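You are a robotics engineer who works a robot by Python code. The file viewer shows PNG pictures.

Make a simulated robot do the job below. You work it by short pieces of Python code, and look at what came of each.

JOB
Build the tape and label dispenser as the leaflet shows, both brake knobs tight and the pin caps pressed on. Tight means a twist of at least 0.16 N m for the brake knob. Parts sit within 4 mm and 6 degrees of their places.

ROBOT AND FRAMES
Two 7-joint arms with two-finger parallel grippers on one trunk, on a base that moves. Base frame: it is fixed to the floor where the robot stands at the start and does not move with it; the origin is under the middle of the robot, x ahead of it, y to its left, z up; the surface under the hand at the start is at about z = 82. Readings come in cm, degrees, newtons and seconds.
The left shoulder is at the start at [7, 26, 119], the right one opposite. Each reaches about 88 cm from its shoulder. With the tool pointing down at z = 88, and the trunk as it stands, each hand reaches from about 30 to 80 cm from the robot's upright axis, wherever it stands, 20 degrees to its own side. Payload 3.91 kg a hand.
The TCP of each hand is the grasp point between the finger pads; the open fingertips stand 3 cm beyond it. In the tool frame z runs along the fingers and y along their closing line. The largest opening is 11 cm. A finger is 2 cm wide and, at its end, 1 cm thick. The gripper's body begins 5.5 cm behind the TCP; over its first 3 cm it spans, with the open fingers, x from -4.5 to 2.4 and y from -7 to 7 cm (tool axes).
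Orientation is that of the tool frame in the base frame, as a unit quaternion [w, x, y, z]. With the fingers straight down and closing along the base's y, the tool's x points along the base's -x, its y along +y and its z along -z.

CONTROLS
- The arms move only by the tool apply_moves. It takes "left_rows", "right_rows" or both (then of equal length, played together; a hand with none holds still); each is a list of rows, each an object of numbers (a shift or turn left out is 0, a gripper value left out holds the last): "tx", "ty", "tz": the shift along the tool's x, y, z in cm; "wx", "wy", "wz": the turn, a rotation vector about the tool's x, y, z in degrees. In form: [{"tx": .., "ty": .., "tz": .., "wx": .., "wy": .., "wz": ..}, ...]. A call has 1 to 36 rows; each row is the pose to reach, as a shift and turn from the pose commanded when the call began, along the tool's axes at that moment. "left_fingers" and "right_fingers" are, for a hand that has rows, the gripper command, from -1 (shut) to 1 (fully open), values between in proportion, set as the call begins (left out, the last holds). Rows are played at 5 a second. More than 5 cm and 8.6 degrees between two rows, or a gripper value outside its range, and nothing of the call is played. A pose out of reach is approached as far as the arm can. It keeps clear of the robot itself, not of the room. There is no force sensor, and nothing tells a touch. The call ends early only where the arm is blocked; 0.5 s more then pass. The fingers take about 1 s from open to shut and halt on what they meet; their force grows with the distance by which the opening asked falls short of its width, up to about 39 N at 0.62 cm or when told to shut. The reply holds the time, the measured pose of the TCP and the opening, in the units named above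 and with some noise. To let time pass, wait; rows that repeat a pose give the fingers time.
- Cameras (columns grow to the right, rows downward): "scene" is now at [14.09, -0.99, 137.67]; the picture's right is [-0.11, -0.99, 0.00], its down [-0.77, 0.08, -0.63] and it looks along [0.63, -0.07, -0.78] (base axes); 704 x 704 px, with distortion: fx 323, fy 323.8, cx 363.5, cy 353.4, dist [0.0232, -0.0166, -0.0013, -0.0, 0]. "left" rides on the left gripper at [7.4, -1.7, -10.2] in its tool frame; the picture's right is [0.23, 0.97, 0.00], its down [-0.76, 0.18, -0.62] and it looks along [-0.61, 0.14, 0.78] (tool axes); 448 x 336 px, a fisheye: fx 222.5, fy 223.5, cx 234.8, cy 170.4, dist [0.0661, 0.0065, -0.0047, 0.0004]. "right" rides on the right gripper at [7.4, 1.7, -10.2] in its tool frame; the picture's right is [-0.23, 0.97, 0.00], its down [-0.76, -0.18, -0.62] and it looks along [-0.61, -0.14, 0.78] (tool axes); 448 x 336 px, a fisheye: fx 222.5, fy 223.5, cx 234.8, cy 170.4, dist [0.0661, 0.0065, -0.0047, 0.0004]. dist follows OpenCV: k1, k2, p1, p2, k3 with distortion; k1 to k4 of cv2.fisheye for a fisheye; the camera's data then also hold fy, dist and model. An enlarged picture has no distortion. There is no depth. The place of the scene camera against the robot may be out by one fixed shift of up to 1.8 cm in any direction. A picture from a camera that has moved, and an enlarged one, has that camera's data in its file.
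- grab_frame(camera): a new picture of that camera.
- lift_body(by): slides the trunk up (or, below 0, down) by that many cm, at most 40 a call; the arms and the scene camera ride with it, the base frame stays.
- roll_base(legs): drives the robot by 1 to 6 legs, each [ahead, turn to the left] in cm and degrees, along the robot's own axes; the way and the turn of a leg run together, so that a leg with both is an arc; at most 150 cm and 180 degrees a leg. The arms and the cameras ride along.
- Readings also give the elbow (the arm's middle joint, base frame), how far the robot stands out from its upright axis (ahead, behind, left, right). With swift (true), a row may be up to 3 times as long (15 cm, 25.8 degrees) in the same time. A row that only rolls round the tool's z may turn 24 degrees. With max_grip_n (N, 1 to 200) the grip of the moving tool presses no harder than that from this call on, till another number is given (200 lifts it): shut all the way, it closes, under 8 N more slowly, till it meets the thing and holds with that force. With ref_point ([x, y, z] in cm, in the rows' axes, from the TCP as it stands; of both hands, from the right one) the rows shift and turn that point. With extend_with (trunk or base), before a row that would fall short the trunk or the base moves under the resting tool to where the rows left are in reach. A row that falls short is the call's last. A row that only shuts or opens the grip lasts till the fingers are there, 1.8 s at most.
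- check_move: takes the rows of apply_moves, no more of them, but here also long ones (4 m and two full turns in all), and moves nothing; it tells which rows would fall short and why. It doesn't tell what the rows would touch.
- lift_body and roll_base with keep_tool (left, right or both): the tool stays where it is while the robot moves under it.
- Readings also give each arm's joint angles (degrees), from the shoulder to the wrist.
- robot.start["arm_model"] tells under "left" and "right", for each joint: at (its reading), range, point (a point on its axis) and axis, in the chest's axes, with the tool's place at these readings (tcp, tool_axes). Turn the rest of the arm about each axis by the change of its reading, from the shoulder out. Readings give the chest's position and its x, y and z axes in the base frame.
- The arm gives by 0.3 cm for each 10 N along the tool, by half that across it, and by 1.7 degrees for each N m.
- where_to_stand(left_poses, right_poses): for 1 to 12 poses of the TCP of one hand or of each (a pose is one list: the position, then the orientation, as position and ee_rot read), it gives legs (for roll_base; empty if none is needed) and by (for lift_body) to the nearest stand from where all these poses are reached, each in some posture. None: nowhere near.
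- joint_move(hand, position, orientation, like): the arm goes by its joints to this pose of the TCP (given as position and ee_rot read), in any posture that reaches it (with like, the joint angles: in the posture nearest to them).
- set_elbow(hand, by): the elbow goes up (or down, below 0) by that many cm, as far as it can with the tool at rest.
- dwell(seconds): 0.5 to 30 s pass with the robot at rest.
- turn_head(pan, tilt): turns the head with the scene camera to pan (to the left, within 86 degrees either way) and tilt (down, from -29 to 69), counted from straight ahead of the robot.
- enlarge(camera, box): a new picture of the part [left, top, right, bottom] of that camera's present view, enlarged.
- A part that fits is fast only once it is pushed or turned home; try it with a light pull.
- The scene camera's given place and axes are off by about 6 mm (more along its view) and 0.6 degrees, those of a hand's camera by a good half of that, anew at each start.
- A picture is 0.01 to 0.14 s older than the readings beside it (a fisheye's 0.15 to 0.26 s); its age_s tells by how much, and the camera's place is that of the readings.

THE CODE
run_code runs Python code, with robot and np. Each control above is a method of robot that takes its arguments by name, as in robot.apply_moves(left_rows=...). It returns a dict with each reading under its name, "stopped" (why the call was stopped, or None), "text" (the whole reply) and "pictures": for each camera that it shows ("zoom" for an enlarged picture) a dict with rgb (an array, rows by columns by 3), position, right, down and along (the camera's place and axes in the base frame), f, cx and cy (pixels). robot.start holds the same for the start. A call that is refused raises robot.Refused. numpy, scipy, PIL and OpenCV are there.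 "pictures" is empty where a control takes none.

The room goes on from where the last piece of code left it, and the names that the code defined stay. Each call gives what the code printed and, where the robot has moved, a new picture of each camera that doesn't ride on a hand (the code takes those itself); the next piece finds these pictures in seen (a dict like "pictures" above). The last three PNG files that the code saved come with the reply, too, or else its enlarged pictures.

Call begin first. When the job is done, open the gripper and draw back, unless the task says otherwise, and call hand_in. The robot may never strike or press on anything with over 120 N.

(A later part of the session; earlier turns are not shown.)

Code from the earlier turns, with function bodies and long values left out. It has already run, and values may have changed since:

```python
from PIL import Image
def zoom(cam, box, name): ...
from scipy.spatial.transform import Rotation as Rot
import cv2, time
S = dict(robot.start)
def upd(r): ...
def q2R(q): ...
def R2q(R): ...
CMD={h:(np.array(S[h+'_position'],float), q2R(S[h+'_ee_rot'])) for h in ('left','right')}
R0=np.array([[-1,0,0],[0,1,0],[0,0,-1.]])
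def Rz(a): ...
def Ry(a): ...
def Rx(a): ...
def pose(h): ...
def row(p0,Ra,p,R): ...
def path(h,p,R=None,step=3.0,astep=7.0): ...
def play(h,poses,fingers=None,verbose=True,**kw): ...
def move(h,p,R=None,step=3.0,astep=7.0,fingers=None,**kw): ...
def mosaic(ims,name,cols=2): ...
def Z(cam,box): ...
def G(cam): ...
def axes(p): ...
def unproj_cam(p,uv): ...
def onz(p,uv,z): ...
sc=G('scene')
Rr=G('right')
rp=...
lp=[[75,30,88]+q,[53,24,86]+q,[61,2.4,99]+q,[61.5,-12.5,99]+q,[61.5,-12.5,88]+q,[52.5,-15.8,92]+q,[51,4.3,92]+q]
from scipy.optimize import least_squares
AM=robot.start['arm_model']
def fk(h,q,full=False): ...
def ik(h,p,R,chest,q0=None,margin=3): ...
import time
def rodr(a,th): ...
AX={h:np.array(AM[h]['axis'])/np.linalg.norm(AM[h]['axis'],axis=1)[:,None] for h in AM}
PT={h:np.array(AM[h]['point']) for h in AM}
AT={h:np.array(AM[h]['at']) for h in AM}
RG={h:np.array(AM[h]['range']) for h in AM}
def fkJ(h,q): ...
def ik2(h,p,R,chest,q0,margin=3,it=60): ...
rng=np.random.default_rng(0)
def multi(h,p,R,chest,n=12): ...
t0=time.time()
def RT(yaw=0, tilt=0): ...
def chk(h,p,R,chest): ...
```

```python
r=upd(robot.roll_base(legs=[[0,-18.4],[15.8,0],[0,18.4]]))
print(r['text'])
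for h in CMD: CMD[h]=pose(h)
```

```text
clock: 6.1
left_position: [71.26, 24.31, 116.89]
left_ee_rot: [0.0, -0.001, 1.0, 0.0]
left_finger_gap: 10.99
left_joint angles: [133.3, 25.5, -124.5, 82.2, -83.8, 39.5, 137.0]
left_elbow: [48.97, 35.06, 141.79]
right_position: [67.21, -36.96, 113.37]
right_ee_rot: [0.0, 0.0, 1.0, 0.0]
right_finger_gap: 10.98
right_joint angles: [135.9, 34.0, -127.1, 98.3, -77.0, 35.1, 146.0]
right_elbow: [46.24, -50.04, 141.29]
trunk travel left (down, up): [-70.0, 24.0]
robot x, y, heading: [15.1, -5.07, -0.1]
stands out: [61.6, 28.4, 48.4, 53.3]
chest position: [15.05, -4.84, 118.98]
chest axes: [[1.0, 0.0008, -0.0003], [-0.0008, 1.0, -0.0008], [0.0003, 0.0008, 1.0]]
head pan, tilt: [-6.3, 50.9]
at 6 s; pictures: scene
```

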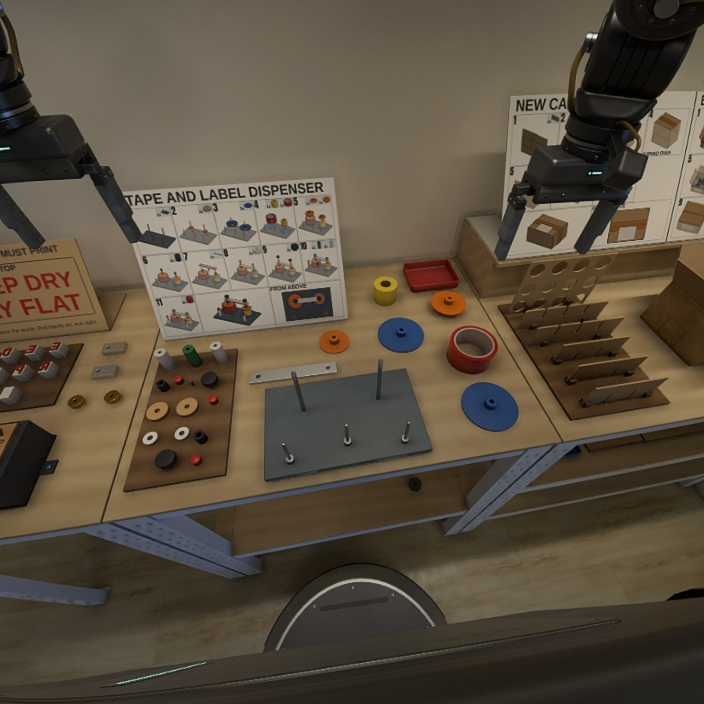

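```python
def roll(h,ang,step=20,dz=0,fingers=None,**kw):
    # roll about the tool z by ang
    p0,Ra=CMD[h]; n=int(np.ceil(abs(ang)/step)); r=None
    done=0
    while done<n:
        m=min(n-done,int(170//(abs(ang)/n)),36)
        p0,Ra=CMD[h]
        r=play(h,[(p0+np.array([0,0,dz*i/n]),Ra@Rz(ang*i/n)) for i in range(1,m+1)],fingers,verbose=False,**kw)
        done+=m
        if r['stopped']: break
    return r
r=roll('right',-180); r=roll('left',180); print(r['text'])
for i in range(6):
    r=upd(robot.dwell(seconds=0.5)); print(r['left_position'],r['left_ee_rot'],r['right_position'],r['right_ee_rot'],r['left_finger_gap'])
for i in range(4):
    r=robot.grab_frame(camera='left'); p=r['pictures']['left']; print(p['position'],p['along'],p['right'])
print(r.keys(), r['text'])
```

```text
clock: 11.7
left_position: [71.33, 24.17, 116.83]
left_ee_rot: [-0.002, 1.0, -0.002, -0.001]
left_finger_gap: 10.99
left_joint angles: [139.1, 21.9, -137.8, 85.7, -69.7, 46.1, -37.6]
left_elbow: [47.06, 33.38, 144.72]
right_position: [67.03, -37.06, 113.28]
right_ee_rot: [0.001, 1.0, 0.002, 0.0]
right_finger_gap: 10.98
right_joint angles: [140.4, 31.2, -136.2, 99.9, -68.1, 38.0, -31.5]
right_elbow: [45.05, -48.98, 143.41]
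left joints allow a turn about the tool's z of: [140.0, -210.0]
trunk travel left (down, up): [-70.0, 24.0]
robot x, y, heading: [15.1, -5.07, -0.1]
stands out: [66.3, 28.4, 46.4, 52.0]
chest position: [15.12, -5.16, 119.04]
chest axes: [[1.0, 0.0006, -0.0003], [-0.0006, 1.0, -0.0001], [0.0003, 0.0001, 1.0]]
head pan, tilt: [-6.3, 50.9]
[71.32, 24.17, 116.85] [-0.002, 1.0, 0.0, 0.0] [67.02, -37.06, 113.29] [0.001, 1.0, 0.002, 0.0] 10.99
[71.31, 24.16, 116.85] [-0.002, 1.0, 0.0, 0.0] [67.02, -37.06, 113.29] [0.001, 1.0, 0.002, 0.0] 10.99
[71.31, 24.16, 116.85] [-0.002, 1.0, 0.0, 0.0] [67.02, -37.07, 113.28] [0.001, 1.0, 0.002, 0.0] 10.99
[71.31, 24.16, 116.85] [-0.002, 1.0, 0.0, 0.0] [67.02, -37.07, 113.28] [0.001, 1.0, 0.002, 0.0] 10.99
[71.31, 24.16, 116.85] [-0.002, 1.0, 0.0, 0.0] [67.02, -37.07, 113.28] [0.001, 1.0, 0.002, 0.0] 10.99
[71.31, 24.16, 116.85] [-0.002, 1.0, 0.0, 0.0] [67.02, -37.07, 113.28] [0.001, 1.0, 0.002, 0.0] 10.99
[ 78.58  25.77 127.06] [-0.607  -0.1379 -0.7827] [ 0.2259 -0.9741 -0.0036]
[ 78.58  25.77 127.06] [-0.607  -0.1379 -0.7827] [ 0.2259 -0.9741 -0.0036]
[ 78.58  25.77 127.06] [-0.607  -0.1379 -0.7827] [ 0.2259 -0.9741 -0.0036]
[ 78.58  25.77 127.06] [-0.607  -0.1379 -0.7827] [ 0.2259 -0.9741 -0.0036]
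dict_keys(['stopped', 'text', 'taken', 'pictures']) taken
at 15 s; pictures: scene
```

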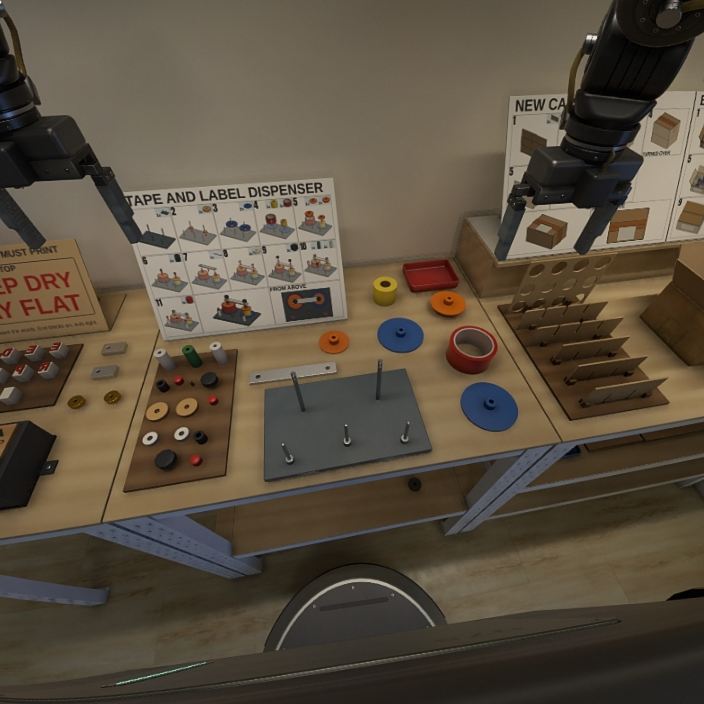

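```python
def settle(t=0.5): return upd(robot.dwell(seconds=t))
def goto(h,p,R=None,step=3.0,astep=7.0,fingers=None,tol=0.03,n=2,verbose=True,**kw):
    if R is None: R=CMD[h][1]
    p=np.array(p,float)
    r=move(h,p,R,step,astep,fingers,verbose=False,**kw)
    if r['stopped']: return r
    for i in range(n+1):
        settle()
        pm,Rm=pose(h); e=pm-p; er=Rot.from_matrix(Rm@R.T).as_rotvec(degrees=True)
        if (np.abs(e).max()<=tol and np.abs(er).max()<0.2) or i==n: break
        if np.linalg.norm(e)>0.7 or np.abs(er).max()>2: print('LARGE ERROR'); break
        CMD[h]=(pm,Rm); r=play(h,[(p,R)],verbose=False)
        if r['stopped']: break
    if verbose: print(h,'at',pm,'err',np.round(e,2),'rot',np.round(er,1),'gap',S[h+'_finger_gap'],'j',np.round(S[h+'_joint angles']).astype(int),'t',S['clock'])
    return r
goto('left',[62,24,98],RT(0))
L=G('left'); z=Z('left',[120,0,350,200]); print(z['rgb'].shape,{k:v for k,v in z.items() if k!='rgb'})
Image.fromarray(L['rgb']).resize((896,672)).save('z1.png'); Image.fromarray(z['rgb']).save('z2.png')
```

```text
left at [62.18 23.98 98.02] err [ 0.18 -0.02  0.02] rot [ 0.2 -0.   0. ] gap 10.99 j [ 120   38 -126  118  -65   14  -15] t 19.6
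(448, 448, 3) {'position': array([ 69.48,  25.49, 108.21]), 'right': array([ 0.2248, -0.9744, -0.004 ]), 'down': array([-0.7624, -0.1785,  0.622 ]), 'along': array([-0.6068, -0.1367, -0.7831]), 'f': 333.4, 'cx': 223.3, 'cy': 365.2, 'age_s': 0.245}
at 20 s; pictures: scene, z1.png, z2.png
```

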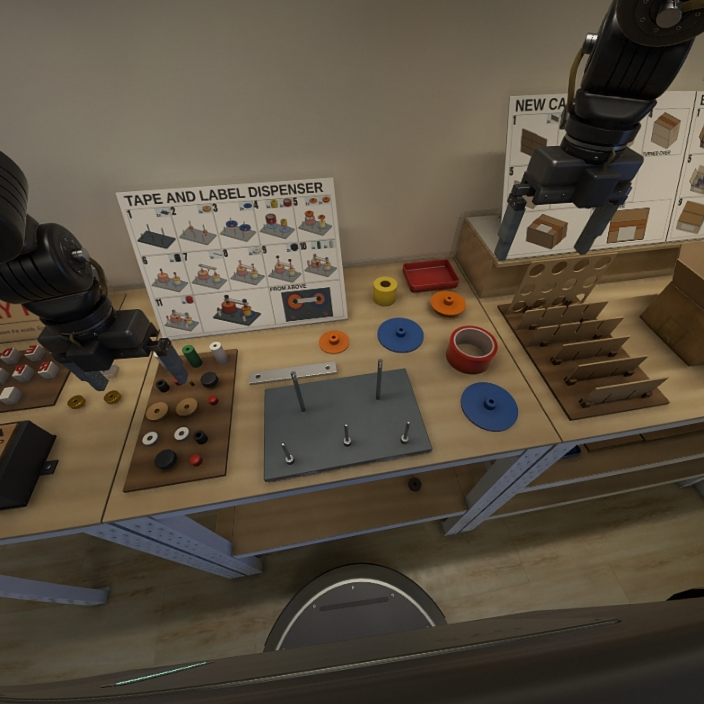

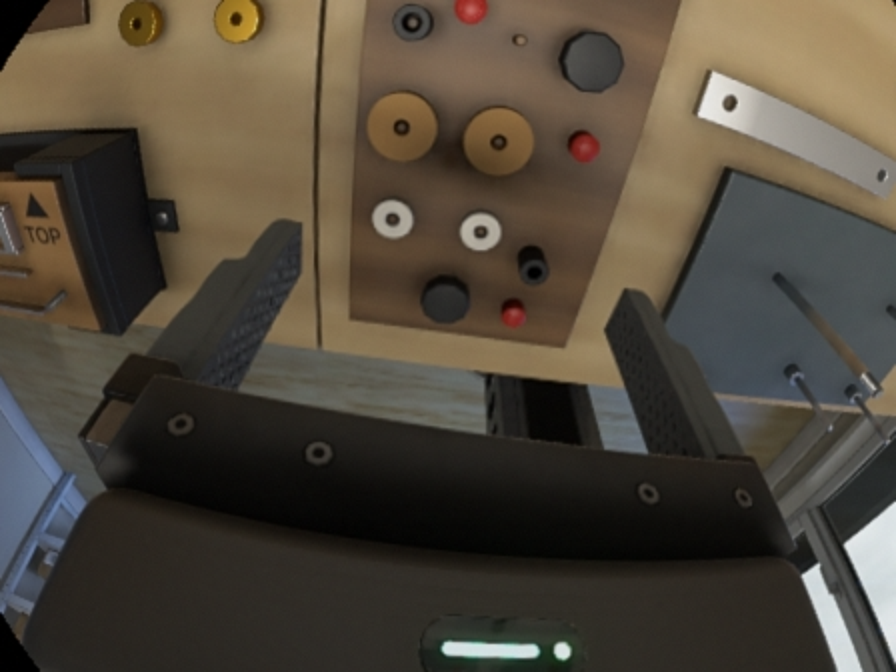

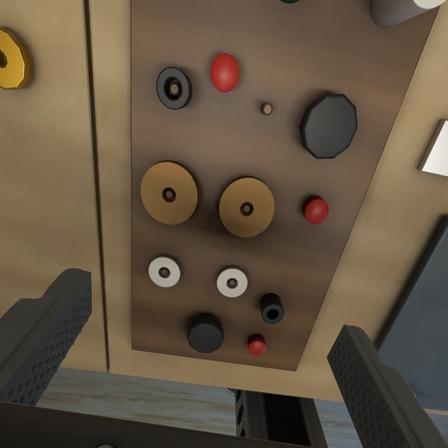

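```python
h='left'
def rep(h):
    pm,Rm=pose(h); return np.round(pm-CMD[h][0],2), np.round(Rot.from_matrix(Rm@CMD[h][1].T).as_rotvec(degrees=True),2), S['chest position']
settle(1); print(rep(h))
for d in ([-.1,0,0],[-.1,0,0],[-.1,0,0],[.1,0,0],[.1,0,0],[.1,0,0],[0,.1,0],[0,.1,0],[0,-.1,0],[0,-.1,0],[0,0,.1],[0,0,-.1],[2,0,0],[-2,0,0],[0,0,2],[0,0,-2]):
    p=CMD[h][0]+np.array(d); play(h,[(p,CMD[h][1])],verbose=False); a=rep(h); settle(); b=rep(h); settle(); c=rep(h)
    print(d,a[0],b[0],c[0],c[1],c[2])
```

```text
(array([ 0.18, -0.02,  0.02]), array([ 0.23, -0.  ,  0.  ]), [15.11, -5.17, 119.01])
[-0.1, 0, 0] [ 0.17 -0.05  0.05] [ 0.18 -0.04  0.06] [ 0.18 -0.04  0.06] [ 0.23 -0.    0.  ] [15.11, -5.17, 119.01]
[-0.1, 0, 0] [0.18 0.05 0.02] [0.18 0.06 0.03] [0.18 0.06 0.03] [ 0.23 -0.    0.  ] [15.11, -5.17, 119.01]
[-0.1, 0, 0] [ 0.13 -0.05 -0.02] [ 0.13 -0.05 -0.01] [ 0.13 -0.05 -0.01] [ 0.23 -0.    0.  ] [15.11, -5.17, 119.01]
[0.1, 0, 0] [ 0.2  -0.06 -0.07] [ 0.2  -0.06 -0.08] [ 0.2  -0.06 -0.07] [ 0.23 -0.    0.  ] [15.11, -5.17, 119.01]
[0.1, 0, 0] [ 0.16 -0.05  0.06] [ 0.16 -0.05  0.06] [ 0.16 -0.05  0.06] [ 0.23 -0.    0.  ] [15.11, -5.17, 119.01]
[0.1, 0, 0] [ 0.06 -0.05  0.06] [ 0.06 -0.05  0.06] [ 0.06 -0.05  0.06] [ 0.23 -0.    0.  ] [15.11, -5.17, 119.01]
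[0, 0.1, 0] [ 0.15 -0.05 -0.04] [ 0.16 -0.03 -0.04] [ 0.16 -0.03 -0.04] [ 0.23 -0.    0.  ] [15.11, -5.17, 119.01]
[0, 0.1, 0] [ 0.21 -0.01 -0.09] [ 0.2 -0.  -0.1] [ 0.2 -0.  -0.1] [ 0.23 -0.    0.  ] [15.11, -5.17, 119.01]
[0, -0.1, 0] [ 0.23 -0.12 -0.01] [ 0.23 -0.12 -0.01] [ 0.23 -0.12 -0.01] [ 0.23 -0.    0.  ] [15.11, -5.17, 119.01]
[0, -0.1, 0] [ 0.14 -0.01 -0.07] [ 0.14 -0.02 -0.07] [ 0.14 -0.03 -0.07] [ 0.23 -0.    0.  ] [15.11, -5.17, 119.01]
[0, 0, 0.1] [ 0.16 -0.06 -0.1 ] [ 0.16 -0.06 -0.08] [ 0.16 -0.06 -0.09] [ 0.23 -0.    0.  ] [15.11, -5.17, 119.01]
[0, 0, -0.1] [ 0.12 -0.11  0.01] [ 0.12 -0.11  0.01] [ 0.13 -0.1   0.02] [ 0.23 -0.    0.  ] [15.11, -5.17, 119.01]
[2, 0, 0] [ 0.09 -0.11  0.1 ] [ 0.11 -0.12  0.08] [ 0.12 -0.12  0.07] [ 0.23 -0.    0.  ] [15.13, -5.05, 118.99]
[-2, 0, 0] [ 0.09 -0.06  0.04] [ 0.1  -0.07  0.04] [ 0.12 -0.08  0.03] [ 0.23 -0.    0.  ] [15.12, -5.05, 118.99]
[0, 0, 2] [ 0.12 -0.01  0.12] [ 0.14 -0.03  0.14] [ 0.14 -0.03  0.12] [ 0.23 -0.    0.  ] [15.12, -5.06, 118.97]
[0, 0, -2] [ 0.09 -0.08  0.03] [ 0.12 -0.06  0.04] [ 0.12 -0.06  0.04] [ 0.23 -0.    0.  ] [15.13, -5.05, 118.97]
at 45 s; pictures: scene
```

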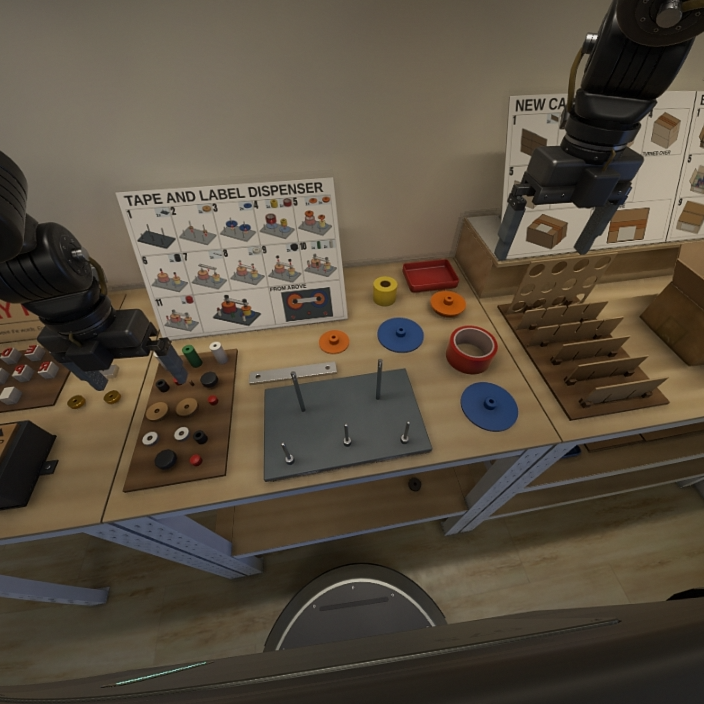

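```python
def gray(p): return cv2.cvtColor(p['rgb'],cv2.COLOR_RGB2GRAY).astype(np.float32)
def cork_c(p):
    im=p['rgb'].astype(float); m=((im[...,0]-im[...,2])>70)&(im[...,0]>130)
    from scipy import ndimage as ni
    m=ni.binary_fill_holes(ni.binary_opening(m,iterations=2)); l,n=ni.label(m); k=np.argmax(ni.sum(m,l,range(1,n+1)))+1
    yy,xx=np.nonzero(l==k); return np.array([xx.mean(),yy.mean()])
box=[222,44,278,100]
base=CMD[h][0].copy(); rec=[]
for d in ([0,0,0],[.1,0,0],[.2,0,0],[.1,0,0],[0,0,0],[0,.1,0],[0,.2,0],[0,.1,0],[0,0,0],[0,0,2],[0,0,0],[3,3,0],[0,0,0],[-3,-3,0],[0,0,0]):
    play(h,[(base+np.array(d),CMD[h][1])],verbose=False); settle()
    if max(np.abs(d))>1: continue
    z=Z('left',box); c=cork_c(z)
    dd=unproj_cam(z,c)[0]@axes(z).T; off=dd*(-24.5/dd[2])
    rec.append((d,pose(h)[0]-base,-off, z['position']-pose(h)[0]))
for d,m,o,cp in rec: print(d,np.round(m-rec[0][1],2),np.round(o-rec[0][2],3)[:2],np.round(cp,2))
Image.fromarray(z['rgb']).save('z1.png')
```

```text
Traceback (most recent call last):
  File "code13", line 13, in <module>
    z=Z('left',box); c=cork_c(z)
                       ~~~~~~^^^
  File "code13", line 6, in cork_c
    m=ni.binary_fill_holes(ni.binary_opening(m,iterations=2)); l,n=ni.label(m); k=np.argmax(ni.sum(m,l,range(1,n+1)))+1
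                                                                                  ~~~~~~~~~^^^^^^^^^^^^^^^^^^^^^^^^^^
ValueError: attempt to get argmax of an empty sequence
at 51 s; pictures: scene, 112_zoom.png, 115_zoom.png, 118_zoom.png
```

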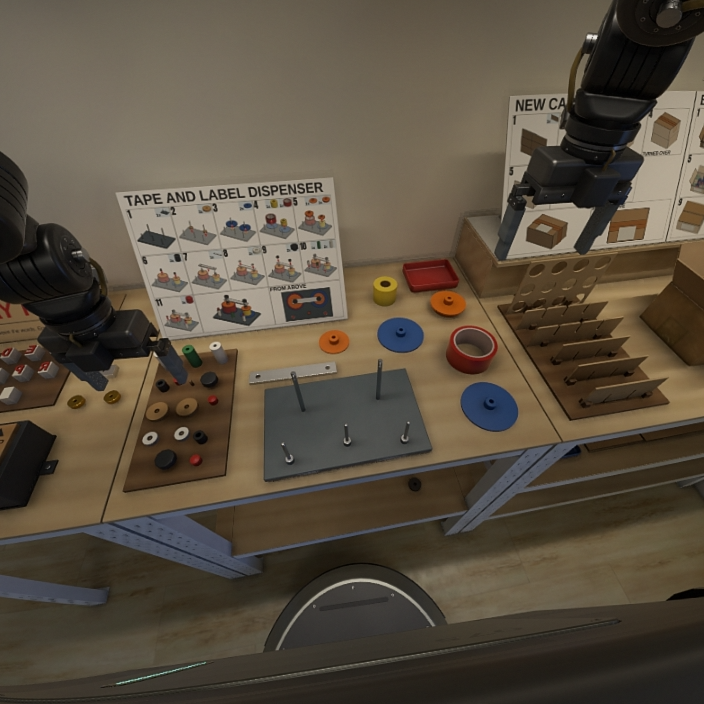

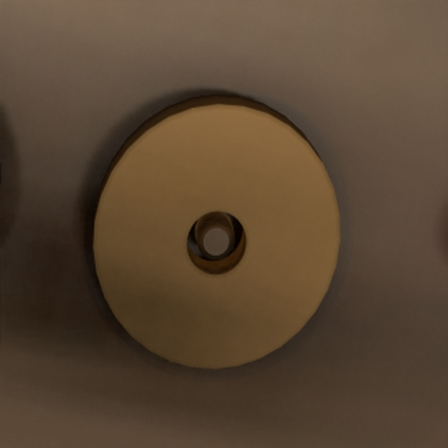

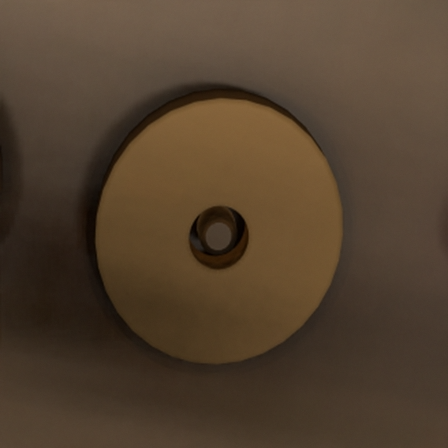

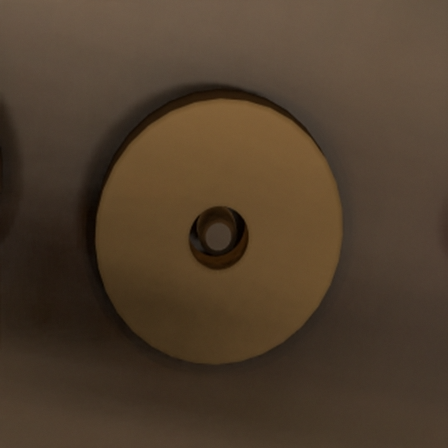

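```python
def shift(a,b):
    W=np.eye(2,3,dtype=np.float32)
    s,_=cv2.phaseCorrelate(a,b,cv2.createHanningWindow(a.shape[::-1],cv2.CV_32F)); W[:,2]=s
    cc,W=cv2.findTransformECC(a,b,W,cv2.MOTION_TRANSLATION,(3,60,1e-5),None,5); return W[:,2]
rec=[]; ref=None
for d in ([0,0,0],[.1,0,0],[.2,0,0],[.1,0,0],[0,0,0],[0,.1,0],[0,.2,0],[0,.1,0],[0,0,0],[0,0,2],[0,0,0],[3,3,0],[0,0,0],[-3,-3,0],[0,0,0]):
    play(h,[(base+np.array(d),CMD[h][1])],verbose=False); settle()
    if max(np.abs(d))>1: continue
    z=Z('left',box)
    if ref is None: ref=z
    c=np.array([218,235])+shift(gray(ref),gray(z))
    dd=unproj_cam(z,c)[0]@axes(ref).T; off=dd*(-24.5/dd[2])
    rec.append((d,pose(h)[0]-base,-off, z['position']-pose(h)[0],z['along']))
for d,m,o,cp,al in rec: print(d,np.round(m-rec[0][1],2),np.round(o-rec[0][2],3)[:2],np.round(cp,2),al)
Image.fromarray(z['rgb'][:50,:50]).save('z1.png')
```

```text
[0, 0, 0] [0. 0. 0.] [0. 0.] [ 7.43  1.65 10.14] [-0.6084 -0.1401 -0.7811]
[0.1, 0, 0] [ 0.17 -0.19  0.01] [ 0.11  -0.014] [ 7.3   1.74 10.32] [-0.6088 -0.1383 -0.7812]
[0.2, 0, 0] [ 0.2  -0.19 -0.02] [ 0.13  -0.016] [ 7.31  1.74 10.32] [-0.6088 -0.1384 -0.7811]
[0.1, 0, 0] [ 0.08 -0.04  0.03] [ 0.061 -0.004] [ 7.27  1.49 10.19] [-0.6066 -0.1394 -0.7826]
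[0, 0, 0] [ 0.04 -0.11  0.04] [-0.021  0.009] [ 7.22  1.58 10.16] [-0.6075 -0.1378 -0.7822]
[0, 0.1, 0] [ 0.    0.07 -0.03] [-0.005  0.025] [ 7.38  1.54 10.32] [-0.6087 -0.1378 -0.7814]
[0, 0.2, 0] [ 0.    0.06 -0.03] [0.017 0.117] [ 7.38  1.55 10.32] [-0.6088 -0.1377 -0.7814]
[0, 0.1, 0] [ 0.    0.06 -0.03] [0.018 0.113] [ 7.38  1.55 10.32] [-0.6087 -0.1377 -0.7814]
[0, 0, 0] [ 0.02 -0.03  0.02] [0.026 0.011] [ 7.4   1.69 10.3 ] [-0.6077 -0.1378 -0.7821]
[0, 0, 0] [-0.11 -0.09  0.1 ] [-0.093 -0.019] [ 7.33  1.67 10.25] [-0.6079 -0.1385 -0.7818]
[0, 0, 0] [-0.07 -0.09  0.13] [-0.023  0.008] [ 7.43  1.6  10.1 ] [-0.608  -0.1376 -0.7819]
[0, 0, 0] [ 0.12 -0.09  0.15] [ 0.029 -0.166] [ 7.34  1.58 10.2 ] [-0.6077 -0.1387 -0.782 ]
at 67 s; pictures: scene, z1.png
```

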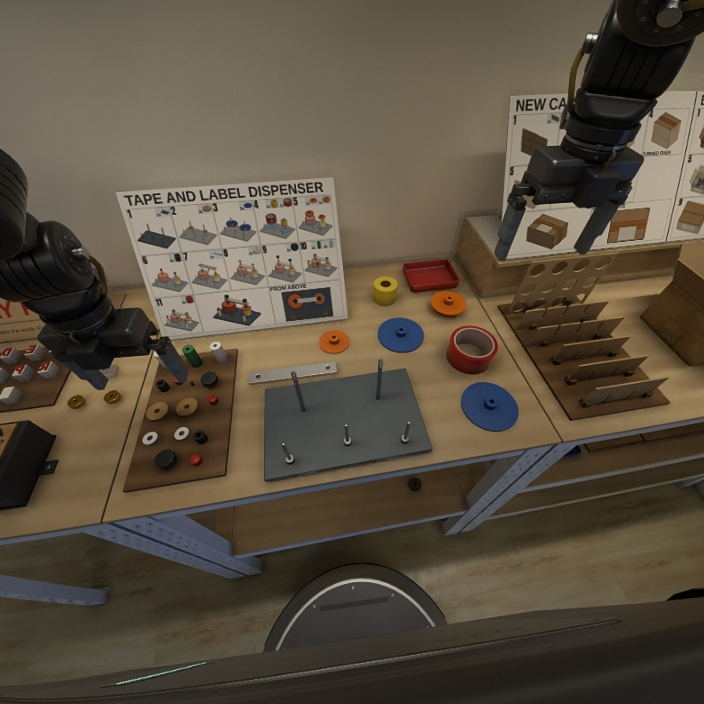

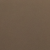

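```python
from scipy import ndimage as ni
def ortho(A):
    u,s,vt=np.linalg.svd(A); return u@vt
NOM={'left':(np.array([7.4,-1.7,-10.2]),ortho(np.array([[.23,.97,0],[-.76,.18,-.62],[-.61,.14,.78]]).T)),
     'right':(np.array([7.4,1.7,-10.2]),ortho(np.array([[-.23,.97,0],[-.76,-.18,-.62],[-.61,-.14,.78]]).T))}
CAL={c:np.zeros(6) for c in ('left','right','scene')}   # correction in camera axes: t (cm), r (rad)
INTR={'left':{k:v for k,v in L.items() if k!='rgb'},'right':{k:v for k,v in Rr.items() if k!='rgb'},'scene':{k:v for k,v in sc.items() if k!='rgb'}}
def rv(r): return cv2.Rodrigues(np.array(r,float))[0]
def campose(p,cal=None,d=None):
    o=np.array(p.get('o',p['position']),float); A=p['A'] if 'A' in p else ortho(axes(p))
    c=CAL[p['cam']] if cal is None else cal
    if d is not None: o=o+d[:3]; A=rv(d[3:])@A
    return o+A@c[:3], A@rv(c[3:])
def proj_c(p,Xc):
    Xc=np.atleast_2d(Xc); f=p['f']; fy=p.get('fy',f); dist=p.get('dist')
    if dist is not None and len(dist)==4:
        r=np.hypot(Xc[:,0],Xc[:,1])+1e-12; th=np.arctan2(r,Xc[:,2]); td=th*(1+dist[0]*th**2+dist[1]*th**4+dist[2]*th**6+dist[3]*th**8)
        n=Xc[:,:2]*(td/r)[:,None]
    else:
        n=Xc[:,:2]/Xc[:,2:]
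        if dist is not None:
            r2=(n**2).sum(1); k=1+dist[0]*r2+dist[1]*r2**2+dist[4]*r2**3; x,y=n.T
            n=np.c_[x*k+2*dist[2]*x*y+dist[3]*(r2+2*x*x), y*k+dist[2]*(r2+2*y*y)+2*dist[3]*x*y]
    return n*[f,fy]+[p['cx'],p['cy']]
def proj(p,X):
    o,A=campose(p); return proj_c(p,(np.atleast_2d(X)-o)@A)
def rays(p,uv):
    o,A=campose(p); return o,unproj_cam(p,uv)@A.T
def hit(p,uv,z):
    o,d=rays(p,uv); return o+d*((z-o[2])/d[:,2])[:,None]
def tag(p,cam):
    p['cam']=cam
    if cam!='scene': p['tcp']=pose(cam); p['cmd']=CMD[cam]
    return p
def G(cam): return tag(robot.grab_frame(camera=cam)['pictures'][cam],cam)
def Z(cam,box): return tag(robot.enlarge(camera=cam,box=[float(b) for b in box])['pictures']['zoom'],cam)
def look(raw,X,half,minpx=None):
    cam=raw['cam']; o,A=campose(raw); Xc=(np.array(X,float)-o)@A
    uv=proj_c(raw,Xc)[0]; H,W=raw['rgb'].shape[:2]
    hp=max(half/np.linalg.norm(Xc)*raw['f']*(1.15 if cam!='scene' else np.linalg.norm(Xc)/Xc[2]), minpx or (32 if cam!='scene' else 40))
    if not(0<uv[0]<W and 0<uv[1]<H): return None
    hp=min(hp,H/2-1); u=np.clip(uv[0],hp,W-hp); v=np.clip(uv[1],hp,H-hp)
    return Z(cam,[round(u-hp),round(v-hp),round(u+hp),round(v+hp)])
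def circ(c,n=72,a0=0,a1=360):
    a=np.radians(np.linspace(a0,a1,n,endpoint=False)); return np.c_[c[0]+c[3]*np.cos(a),c[1]+c[3]*np.sin(a),np.full(n,c[2])]
def edges(p,X,Xout,w,pol=0,sig=1.0,prior=0.6):
    uv=proj(p,X); nn=proj(p,Xout)-uv; 
    tg=np.gradient(uv,axis=0); nr=np.c_[tg[:,1],-tg[:,0]]; nr/=np.linalg.norm(nr,axis=1)[:,None]+1e-9; nr*=np.sign((nr*nn).sum(1))[:,None]
    if 'sm' not in p: p['sm']=cv2.GaussianBlur(np.sqrt(p['rgb'].astype(np.float32)+4)*12,(0,0),sig)
    s=np.arange(-w-1,w+1.01,0.5); P=uv[:,None,:]+nr[:,None,:]*s[None,:,None]
    v=cv2.remap(p['sm'],P[...,0].astype(np.float32),P[...,1].astype(np.float32),cv2.INTER_CUBIC,borderMode=cv2.BORDER_REPLICATE)
    g=v[:,4:]-v[:,:-4]; s=s[2:-2]
    m=np.linalg.norm(g,axis=2) if pol==0 else np.maximum(pol*g.sum(2)/1.73,0)
    k=np.argmax((m*np.exp(-prior*(s/w)**2))[:,1:-1],axis=1)+1; i=np.arange(len(k))
    a,b,c=m[i,k-1],m[i,k],m[i,k+1]; off=np.clip(0.5*(a-c)/np.minimum(a-2*b+c,-1e-6),-1,1)
    e=uv+nr*(s[k]+off*0.5)[:,None]; H,W=p['rgb'].shape[:2]
    ok=(b>2.0)&(e[:,0]>2)&(e[:,0]<W-3)&(e[:,1]>2)&(e[:,1]<H-3)
    return e,ok,b
def fitc(p,c,w=0.4,pol=0,fixr=False,arc=None,n=90,prior=0.6):
    # horizontal circle c=(x,y,z,r); arc: 'far'/'near' half as seen from the camera, or (a0,a1)
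    c=np.array(c,float); o,A=campose(p); a0,a1=0,360
    if isinstance(arc,str):
        az=np.degrees(np.arctan2(c[1]-o[1],c[0]-o[0]))+(0 if arc=='far' else 180); a0,a1=az-95,az+95
    elif arc is not None: a0,a1=arc
    ppc=np.linalg.norm(np.diff(proj(p,circ(c,36)),axis=0),axis=1).mean()/(c[3]*np.radians(10))
    for it,ww in enumerate((w,w*.6,w*.3,w*.2)):
        c2=c.copy(); c2[3]+=0.05
        e,ok,b=edges(p,circ(c,n,a0,a1),circ(c2,n,a0,a1),max(ww*ppc,2.5),pol,prior=prior); e=e[ok]
        if len(e)<8: return None
        Q=hit(p,e,c[2])[:,:2]
        # ransac
        best=(-1,None); thr=max(1.2/ppc,0.012)
        for t in range(150):
            i=rng.choice(len(Q),3,replace=False); M=2*(Q[i[1:]]-Q[i[0]])
            if abs(np.linalg.det(M))<1e-4: continue
            cc=np.linalg.solve(M,(Q[i[1:]]**2).sum(1)-(Q[i[0]]**2).sum()); rr=np.linalg.norm(Q[i[0]]-cc)
            if abs(rr-c[3])>(0.05+0.02*c[3] if fixr else ww) or np.linalg.norm(cc-c[:2])>1.5*ww+thr: continue
            sc_=np.exp(-((np.linalg.norm(Q-cc,axis=1)-rr)/thr)**2).sum()
            if sc_>best[0]: best=(sc_,np.r_[cc,rr])
        x=best[1] if best[1] is not None else c[[0,1,3]]
        s=least_squares(lambda x: np.linalg.norm(Q-x[:2],axis=1)-(c[3] if fixr else x[2]),x,loss='cauchy',f_scale=thr*.7)
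        c[:2]=s.x[:2]
        if not fixr: c[3]=s.x[2]
    inl=np.abs(s.fun)<thr*1.3
    return dict(c=c,e=e[inl],frac=inl.sum()/n,rms=s.fun[inl].std() if inl.any() else 9)
def draw(p,cs=(),pts=(),fits=(),col=(0,255,0)):
    im=np.ascontiguousarray(p['rgb']).copy()
    for c in cs:
        for u in proj(p,circ(c,48)): cv2.circle(im,tuple(np.round(u*4).astype(int).tolist()),3,col,-1,cv2.LINE_AA,2)
    for f in fits:
        if f is not None:
            for u in f['e']: cv2.circle(im,tuple(np.round(u*4).astype(int).tolist()),4,(255,0,255),-1,cv2.LINE_AA,2)
    for X in pts: cv2.drawMarker(im,tuple(np.round(proj(p,X)[0]).astype(int).tolist()),(0,255,255),cv2.MARKER_CROSS,12,1)
    return im
L=G('left')
F={'corkA':(402/2,127/2,83.8,2.0),'corkB':(498/2,141/2,83.8,2.0),'whA':(392/2,219/2,83.8,1.25),'whB':(480/2,232/2,83.8,1.25)}
ims=[]; C={}
for k,(u,v,z_,r_) in F.items():
    X=hit(L,(u,v),z_)[0]; p=look(L,X,r_+.8); f=fitc(p,[*X,r_],0.6,-1); print(k,np.round(f['c'],2),f['frac'],round(f['rms'],3)); C[k]=f['c']; ims.append(draw(p,fits=[f]))
mosaic(ims,'z1.png')
```

```text
corkA [63.88 28.09 83.8   1.88] 1.0 0.003
corkB [64.2  22.85 83.8   1.88] 1.0 0.003
whA [58.43 27.77 83.8   1.19] 1.0 0.003
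whB [58.74 22.51 83.8   1.19] 1.0 0.002
at 67 s; pictures: z1.png
```

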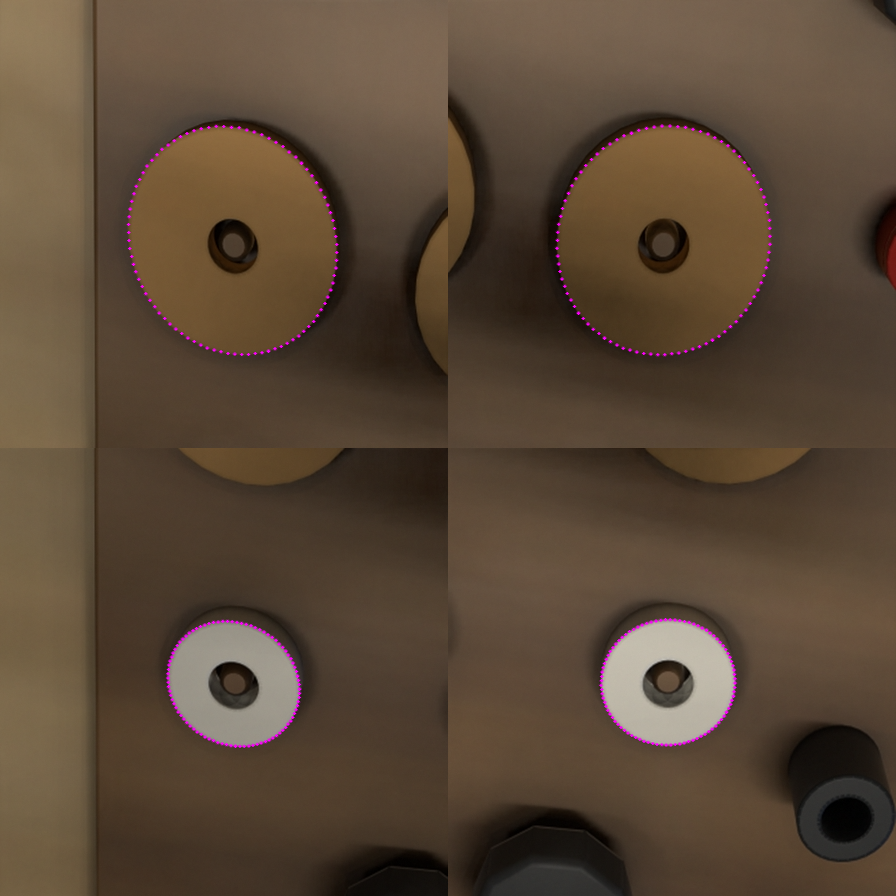

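```python
def go(h,p,R=None,step=3.0,astep=8.0,fingers=None,verbose=False,**kw):
    r=move(h,p,R,step,astep,fingers,verbose=False,**kw)
    if not r['stopped']: settle()
    pm,Rm=pose(h); e=pm-CMD[h][0]; er=Rot.from_matrix(Rm@CMD[h][1].T).as_rotvec(degrees=True)
    if verbose or np.abs(e).max()>0.35 or np.abs(er).max()>0.8: print(h,'at',pm,'err',np.round(e,2),'rot',np.round(er,1),'gap',S[h+'_finger_gap'],'j',np.round(S[h+'_joint angles']).astype(int),'t',S['clock'])
    return r
VIEWS={'left':[],'right':[],'scene':[]}
def survey(h,feats,keep=None):
    raw=G(h); obs={}
    for k,(pol,w) in feats.items():
        c=C[k]; p=look(raw,c[:3],c[3]+.9)
        if p is None: continue
        f=fitc(p,c,w,pol)
        if keep is not None: keep.append(draw(p,fits=[f])[::2,::2])
        if f is not None and f['frac']>0.6 and abs(f['c'][3]-c[3])<0.05+0.06*c[3]: obs[k]=(unproj_cam(p,f['e'][::3]),f['c'])
    v=dict(cam=h,position=raw['position'],A=ortho(axes(raw)),obs=obs,tcp=raw.get('tcp'),cmd=raw.get('cmd'),q=S.get(h+'_joint angles'),raw=raw)
    VIEWS[h].append(v); return v
fe={k:(-1,0.9) for k in F}
for p,yaw,t in (([62,25,98],0,0),([61,25,94],0,0),([61,25,94],-60,0),([61,25,94],-120,0),([61,25,103],-120,0),([61,25,103],-50,0),([61,25,103],0,15),([61,25,103],60,0),([61,25,103],115,0),([61,25,94],115,0),([61,25,94],60,0),([66,25,94],0,-10),([58,25,94],0,20),([64,21,97],0,0)):
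    r=go('left',p,RT(yaw,t))
    if r['stopped']: break
    v=survey('left',fe); print(p,yaw,t,np.round(v['tcp'][0]-v['cmd'][0],2),np.round(Rot.from_matrix(v['tcp'][1]@v['cmd'][1].T).as_rotvec(degrees=True),1),{k:np.round(o[1][[0,1,3]],2).tolist() for k,o in v['obs'].items()})
Image.fromarray(v['raw']['rgb']).save('z1.png')
```

```text
[62, 25, 98] 0 0 [ 0.23 -0.04  0.19] [ 0.2 -0.   0. ] {'corkA': [63.9, 27.98, 1.89], 'corkB': [64.22, 22.71, 1.89], 'whA': [58.42, 27.64, 1.2], 'whB': [58.75, 22.36, 1.2]}
[61, 25, 94] 0 0 [ 0.21  0.03 -0.04] [ 0.2 -0.   0. ] {'corkA': [63.95, 28.06, 1.88], 'corkB': [64.28, 22.82, 1.88], 'whA': [58.5, 27.73, 1.19], 'whB': [58.83, 22.48, 1.19]}
[61, 25, 94] -60 0 [0.18 0.06 0.04] [ 0.2 -0.1  0.2] {'corkA': [64.14, 28.1, 1.89], 'corkB': [64.45, 22.83, 1.89], 'whA': [58.67, 27.76, 1.19], 'whB': [58.99, 22.5, 1.19]}
[61, 25, 94] -120 0 [0.21 0.09 0.04] [ 0.1 -0.2  0.1] {'corkA': [64.19, 27.91, 1.88], 'corkB': [64.51, 22.67, 1.88], 'whA': [58.74, 27.57, 1.19], 'whB': [59.07, 22.33, 1.19]}
[61, 25, 103] -120 0 [0.16 0.03 0.  ] [ 0.1 -0.2  0.1] {'corkA': [64.17, 27.63, 1.89], 'corkB': [64.49, 22.36, 1.89], 'whA': [58.7, 27.29, 1.19], 'whB': [59.02, 22.02, 1.19]}
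[61, 25, 103] -50 0 [ 0.18  0.   -0.03] [ 0.2  0.1 -0.1] {'corkA': [63.98, 28.06, 1.89], 'corkB': [64.28, 22.78, 1.89], 'whA': [58.48, 27.73, 1.2], 'whB': [58.81, 22.45, 1.2]}
[61, 25, 103] 0 15 [ 0.14  0.   -0.01] [-0.  -0.1  0.1] {'corkA': [63.88, 28.06, 1.88], 'corkB': [64.19, 22.78, 1.88], 'whA': [58.41, 27.72, 1.2], 'whB': [58.74, 22.46, 1.19]}
[61, 25, 103] 60 0 [ 0.1   0.1  -0.02] [-0.1 -0.1  0. ] {'corkA': [63.79, 27.95, 1.89], 'corkB': [64.1, 22.68, 1.88], 'whA': [58.31, 27.63, 1.19], 'whB': [58.63, 22.35, 1.2]}
[61, 25, 103] 115 0 [ 0.22 -0.01  0.05] [ 0.  -0.   0.1] {'corkA': [63.83, 27.68, 1.89], 'corkB': [64.16, 22.4, 1.89], 'whA': [58.35, 27.33, 1.2], 'whB': [58.69, 22.05, 1.2]}
[61, 25, 94] 115 0 [ 0.13 -0.02 -0.07] [-0.  0.  0.] {'corkA': [63.76, 27.73, 1.89], 'corkB': [64.09, 22.45, 1.89], 'whA': [58.3, 27.39, 1.2], 'whB': [58.62, 22.11, 1.2]}
[61, 25, 94] 60 0 [0.15 0.03 0.06] [-0.   0.   0.1] {'corkA': [63.84, 27.86, 1.89], 'corkB': [64.15, 22.6, 1.88], 'whA': [58.37, 27.54, 1.2], 'whB': [58.68, 22.27, 1.19]}
[66, 25, 94] 0 -10 [ 0.17 -0.01  0.01] [ 0.  -0.   0.2] {'corkA': [63.72, 28.03, 1.9], 'corkB': [64.06, 22.74, 1.9], 'whA': [58.21, 27.7, 1.2], 'whB': [58.56, 22.39, 1.2]}
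[58, 25, 94] 0 20 [ 0.29 -0.11  0.04] [ 0.2  0.1 -0.2] {'corkA': [63.83, 27.95, 1.88], 'corkB': [64.14, 22.68, 1.89], 'whA': [58.35, 27.62, 1.2], 'whB': [58.67, 22.35, 1.19]}
[64, 21, 97] 0 0 [ 0.1  -0.05  0.07] [-0.  -0.1 -0.1] {'corkA': [63.8, 28.03, 1.89], 'corkB': [64.13, 22.73, 1.9], 'whA': [58.31, 27.68, 1.2], 'whB': [58.65, 22.41, 1.2]}
at 98 s; pictures: scene, z1.png
```

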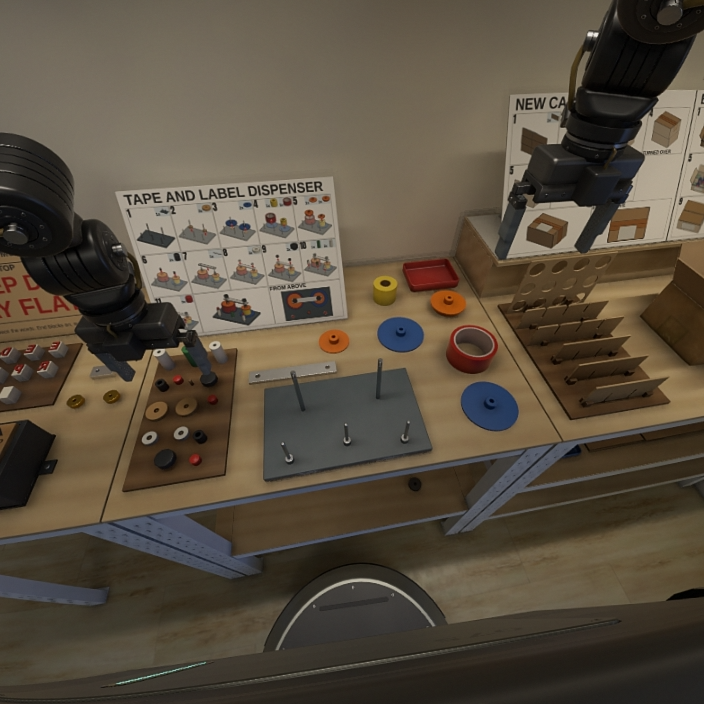

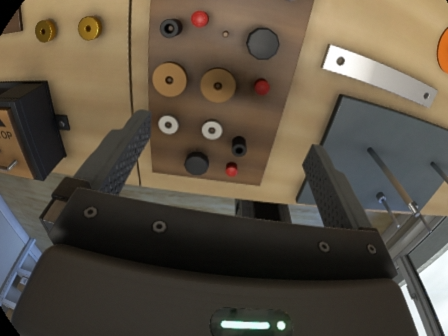

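```python
def meanR(Rs): return ortho(np.mean(Rs,axis=0))
def est_nom(h):
    V=VIEWS[h]
    t=np.mean([v['tcp'][1].T@(v['position']-v['tcp'][0]) for v in V],0); A=meanR([v['tcp'][1].T@ortho(axes(v['raw'])) for v in V])
    print('nominal',np.round(t,3),np.round(Rot.from_matrix(NOM[h][1].T@A).as_rotvec(degrees=True),2),'std',np.std([v['tcp'][1].T@(v['position']-v['tcp'][0]) for v in V],0).round(3))
    return t,A
def BA(h,V=None,sp=0.04,sr=0.05,fixcal=False,keys=None,verbose=True):
    V=[v for v in (V or VIEWS[h]) if v['obs']]
    keys=keys or sorted({k for v in V for k in v['obs']}); nk=len(keys)
    def f(x):
        cal=CAL[h] if fixcal else x[:6]; out=[x[:3]/0.4,x[3:6]/np.radians(.5)]
        for i,v in enumerate(V):
            d=x[6+4*nk+6*i:12+4*nk+6*i]; o,A=campose(v,cal,d); out+=[d[:3]/sp,d[3:]/np.radians(sr)]
            for k,ob in v['obs'].items():
                if k not in keys: continue
                c=x[6+4*keys.index(k):10+4*keys.index(k)]; D=ob[0]@A.T; Q=o+D*((c[2]-o[2])/D[:,2])[:,None]
                out.append((np.linalg.norm(Q[:,:2]-c[:2],axis=1)-c[3])/0.012)
        return np.concatenate(out)
    x0=np.r_[CAL[h],np.concatenate([C[k] for k in keys]),np.zeros(6*len(V))]
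    s=least_squares(f,x0,loss='soft_l1',f_scale=2,x_scale='jac',max_nfev=30)
    cov=np.sqrt(np.diag(np.linalg.pinv(s.jac.T@s.jac)))
    if not fixcal: CAL[h]=s.x[:6].copy()
    for i,k in enumerate(keys): C[k]=s.x[6+4*i:10+4*i].copy()
    D=s.x[6+4*nk:].reshape(-1,6)
    for v,d in zip(V,D): v['d']=d
    if verbose:
        print('cal',s.x[:3].round(3),np.degrees(s.x[3:6]).round(2),'+-',cov[:3].round(3),np.degrees(cov[3:6]).round(2))
        for i,k in enumerate(keys): print(k,C[k].round(3),cov[6+4*i:10+4*i].round(3))
        print('view dev',D[:,:3].std(0).round(3),np.degrees(D[:,3:].std(0)).round(3),'rms',np.sqrt(np.mean(s.fun**2)).round(2))
    return s
NOM['left']=est_nom('left')
def fuse(h,V):
    t,Am=NOM[h]
    for v in V:
        Ap=ortho(axes(v['raw'])); Rt=Ap@Am.T
        v['A']=Ap; v['o']=(np.array(v['position'])+v['tcp'][0]+Rt@t)/2
fuse('left',VIEWS['left'])
s=BA('left')
off=np.mean([v['tcp'][0]-v['cmd'][0] for v in VIEWS['left']],0); print('cmd offset',off)
t,Am=NOM['left']
E=[]
for v in VIEWS['left']:
    o=v['o']+v['d'][:3]; A=rv(v['d'][3:])@v['A']; Rt=A@Am.T; P=o-Rt@t
    E.append(np.r_[P-v['tcp'][0],P-v['cmd'][0]-off,o-v['position'],Rot.from_matrix(Rt@v['cmd'][1].T).as_rotvec(degrees=True)])
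print(np.std(E,0).round(3)); print(np.mean(E,0).round(3))
```

```text
nominal [  7.414  -1.7   -10.183] [0.06 0.02 0.15] std [0.077 0.076 0.064]
cal [ 0.157 -0.032 -0.016] [ 0.03 -0.06  0.36] +- [0.036 0.066 0.099] [0.03 0.14 0.17]
corkA [63.988 27.869 83.8    1.887] [0.02  0.02  0.101 0.005]
corkB [64.275 22.598 83.802  1.887] [0.018 0.019 0.101 0.005]
whA [58.515 27.567 83.799  1.196] [0.02  0.022 0.101 0.003]
whB [58.807 22.296 83.801  1.195] [0.019 0.021 0.101 0.003]
view dev [0.023 0.049 0.04 ] [0.022 0.032 0.051] rms 0.42
cmd offset [0.17642857 0.00714286 0.02357143]
[0.039 0.051 0.052 0.039 0.045 0.053 0.049 0.071 0.052 0.116 0.13  0.109]
[-0.001 -0.017  0.002 -0.001 -0.017  0.002  0.003  0.023  0.002  0.072
 -0.069  0.038]
at 98 s; pictures: none, as the robot has not moved
```

```python
print(s.status,s.nfev,s.optimality,s.cost)
import inspect
def BA(h,V=None,sp=0.04,sr=0.06,fixcal=False,keys=None,verbose=True,extra=None):
    V=[v for v in (V or VIEWS[h]) if v['obs']]
    keys=keys or sorted({k for v in V for k in v['obs']}); nk=len(keys)
    def f(x):
        cal=CAL[h] if fixcal else x[:6]; out=[x[:3]/0.4,x[3:6]/np.radians(.5)]
        if extra is not None: out.append(extra(cal,{k:x[6+4*i:10+4*i] for i,k in enumerate(keys)}))
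        for i,v in enumerate(V):
            d=x[6+4*nk+6*i:12+4*nk+6*i]; o,A=campose(v,cal,d); out+=[d[:3]/sp,d[3:]/np.radians(sr)]
            for k,ob in v['obs'].items():
                if k not in keys: continue
                c=x[6+4*keys.index(k):10+4*keys.index(k)]; D=ob[0]@A.T; Q=o+D*((c[2]-o[2])/D[:,2])[:,None]
                out.append((np.linalg.norm(Q[:,:2]-c[:2],axis=1)-c[3])/0.012)
        return np.concatenate(out)
    x=np.r_[CAL[h],np.concatenate([C[k] for k in keys]),np.zeros(6*len(V))]
    for it in range(7):
        r0=f(x); J=np.stack([(f(x+1e-6*e)-r0)/1e-6 for e in np.eye(len(x))],1)
        w=1/np.sqrt(1+(r0/2.5)**2) if it>1 else np.ones(len(r0))
        H=J.T@(J*w[:,None]); dx=-np.linalg.solve(H+1e-6*np.eye(len(x)),J.T@(w*r0)); x=x+dx
        if np.abs(dx).max()<5e-4 and it>2: break
    cov=np.sqrt(np.diag(np.linalg.pinv(H)))
    if not fixcal: CAL[h]=x[:6].copy()
    for i,k in enumerate(keys): C[k]=x[6+4*i:10+4*i].copy()
    D=x[6+4*nk:].reshape(-1,6)
    for v,d in zip(V,D): v['d']=d
    if verbose:
        if not fixcal: print('cal',x[:3].round(3),np.degrees(x[3:6]).round(2),'+-',cov[:3].round(3),np.degrees(cov[3:6]).round(2))
        for i,k in enumerate(keys): print(k,C[k].round(3),cov[6+4*i:10+4*i].round(3))
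        print('view dev',D[:,:3].std(0).round(3),np.degrees(D[:,3:].std(0)).round(3),'rms',np.sqrt(np.mean(f(x)**2)).round(2),'cost',(f(x)**2).sum()/2)
BA('left')
CMD['left']=(CMD['left'][0]+off,CMD['left'][1])
def toolpic(p):
    q=dict(p); t,Am=NOM[p['cam']]; q['o']=t; q['A']=Am; return q
def grip(h,gap=None,f=None,n=3,**kw):
    if gap is not None: f=gap/5.5-1
    r=play(h,[CMD[h]]*n,fingers=f,verbose=False,**kw); settle(); return S[h+'_finger_gap']
ims=[]
for g in (4,0.0):
    print(grip('left',g))
    raw=G('left'); p=toolpic(look(toolpic(raw),[0,0,2.5],3.0)); gg=S['left_finger_gap']/2
    ims.append(cv2.resize(draw(p,pts=[[sx,sy*gg,3] for sx in(-1,1) for sy in (-1,1)]+[[1,sy*gg,0] for sy in (-1,1)]),None,fx=1.6,fy=1.6))
mosaic(ims,'z1.png')
```

```text
2 23 0.0035306911543102615 150.9260964294932
cal [ 0.153 -0.03  -0.022] [ 0.03 -0.04  0.35] +- [0.036 0.066 0.097] [0.03 0.14 0.17]
corkA [63.989 27.871 83.8    1.887] [0.02  0.019 0.101 0.005]
corkB [64.279 22.598 83.802  1.888] [0.018 0.018 0.101 0.005]
whA [58.515 27.566 83.798  1.197] [0.02  0.021 0.101 0.003]
whB [58.809 22.294 83.8    1.195] [0.019 0.02  0.101 0.003]
view dev [0.022 0.046 0.039] [0.03  0.039 0.054] rms 0.42 cost 154.68755271267173
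4.02
0.0
at 102 s; pictures: scene, z1.png
```

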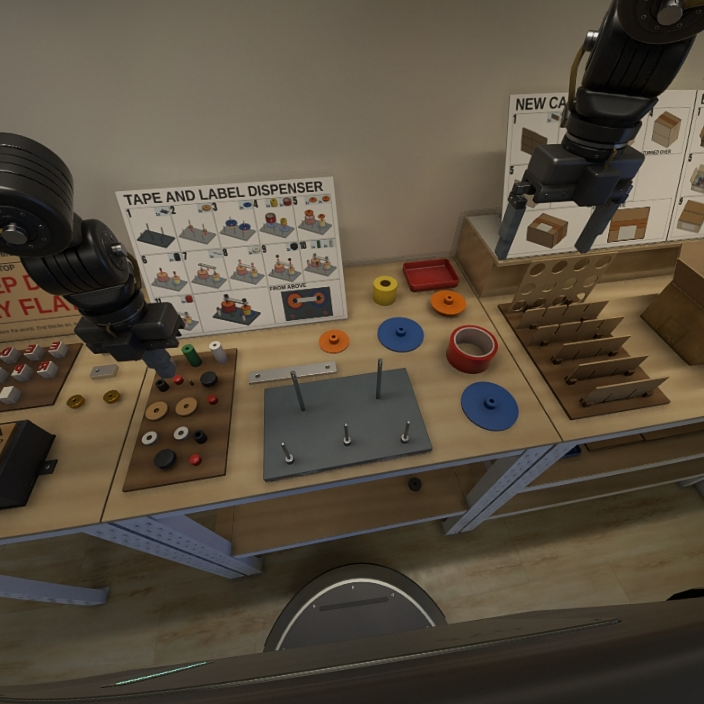

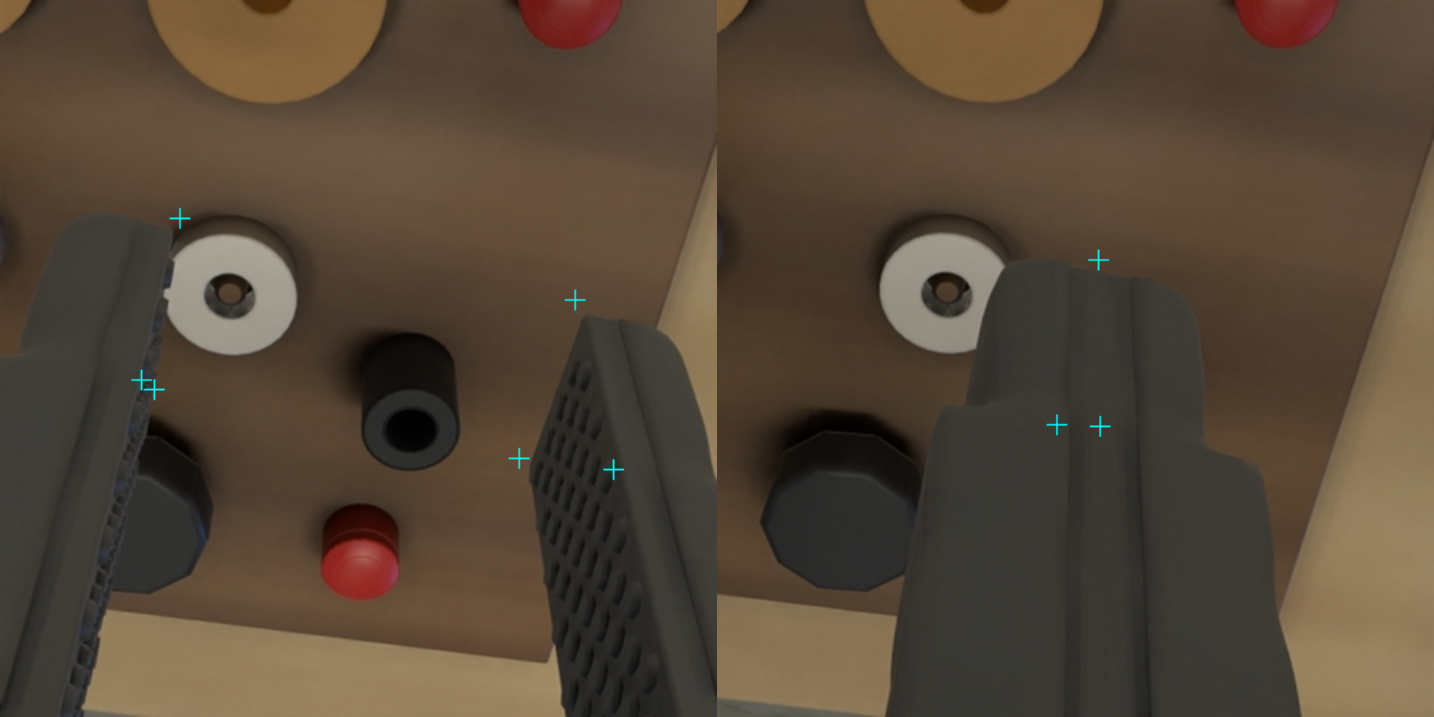

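```python
grip('left',11)
go('right',[64,-30,100],RT(0),verbose=True)
raw=G('right'); Image.fromarray(raw['rgb']).resize((896,672)).save('z1.png')
ims=[]
for X,hf in (([58.2,-33.6,82.3],6),([70.2,-34,86.8],6),([58.2,-33.6,83.3],2)):
    p=look(raw,X,hf); 
    if p is not None: ims.append(draw(p,pts=[X]))
mosaic(ims,'z2.png',3)
```

```text
right at [ 63.91 -29.94  99.93] err [-0.09  0.06 -0.07] rot [-0.1  0.   0.2] gap 10.98 j [ 122   32 -125  114  -64   18  -12] t 106.3
at 106 s; pictures: scene, z1.png, z2.png
```

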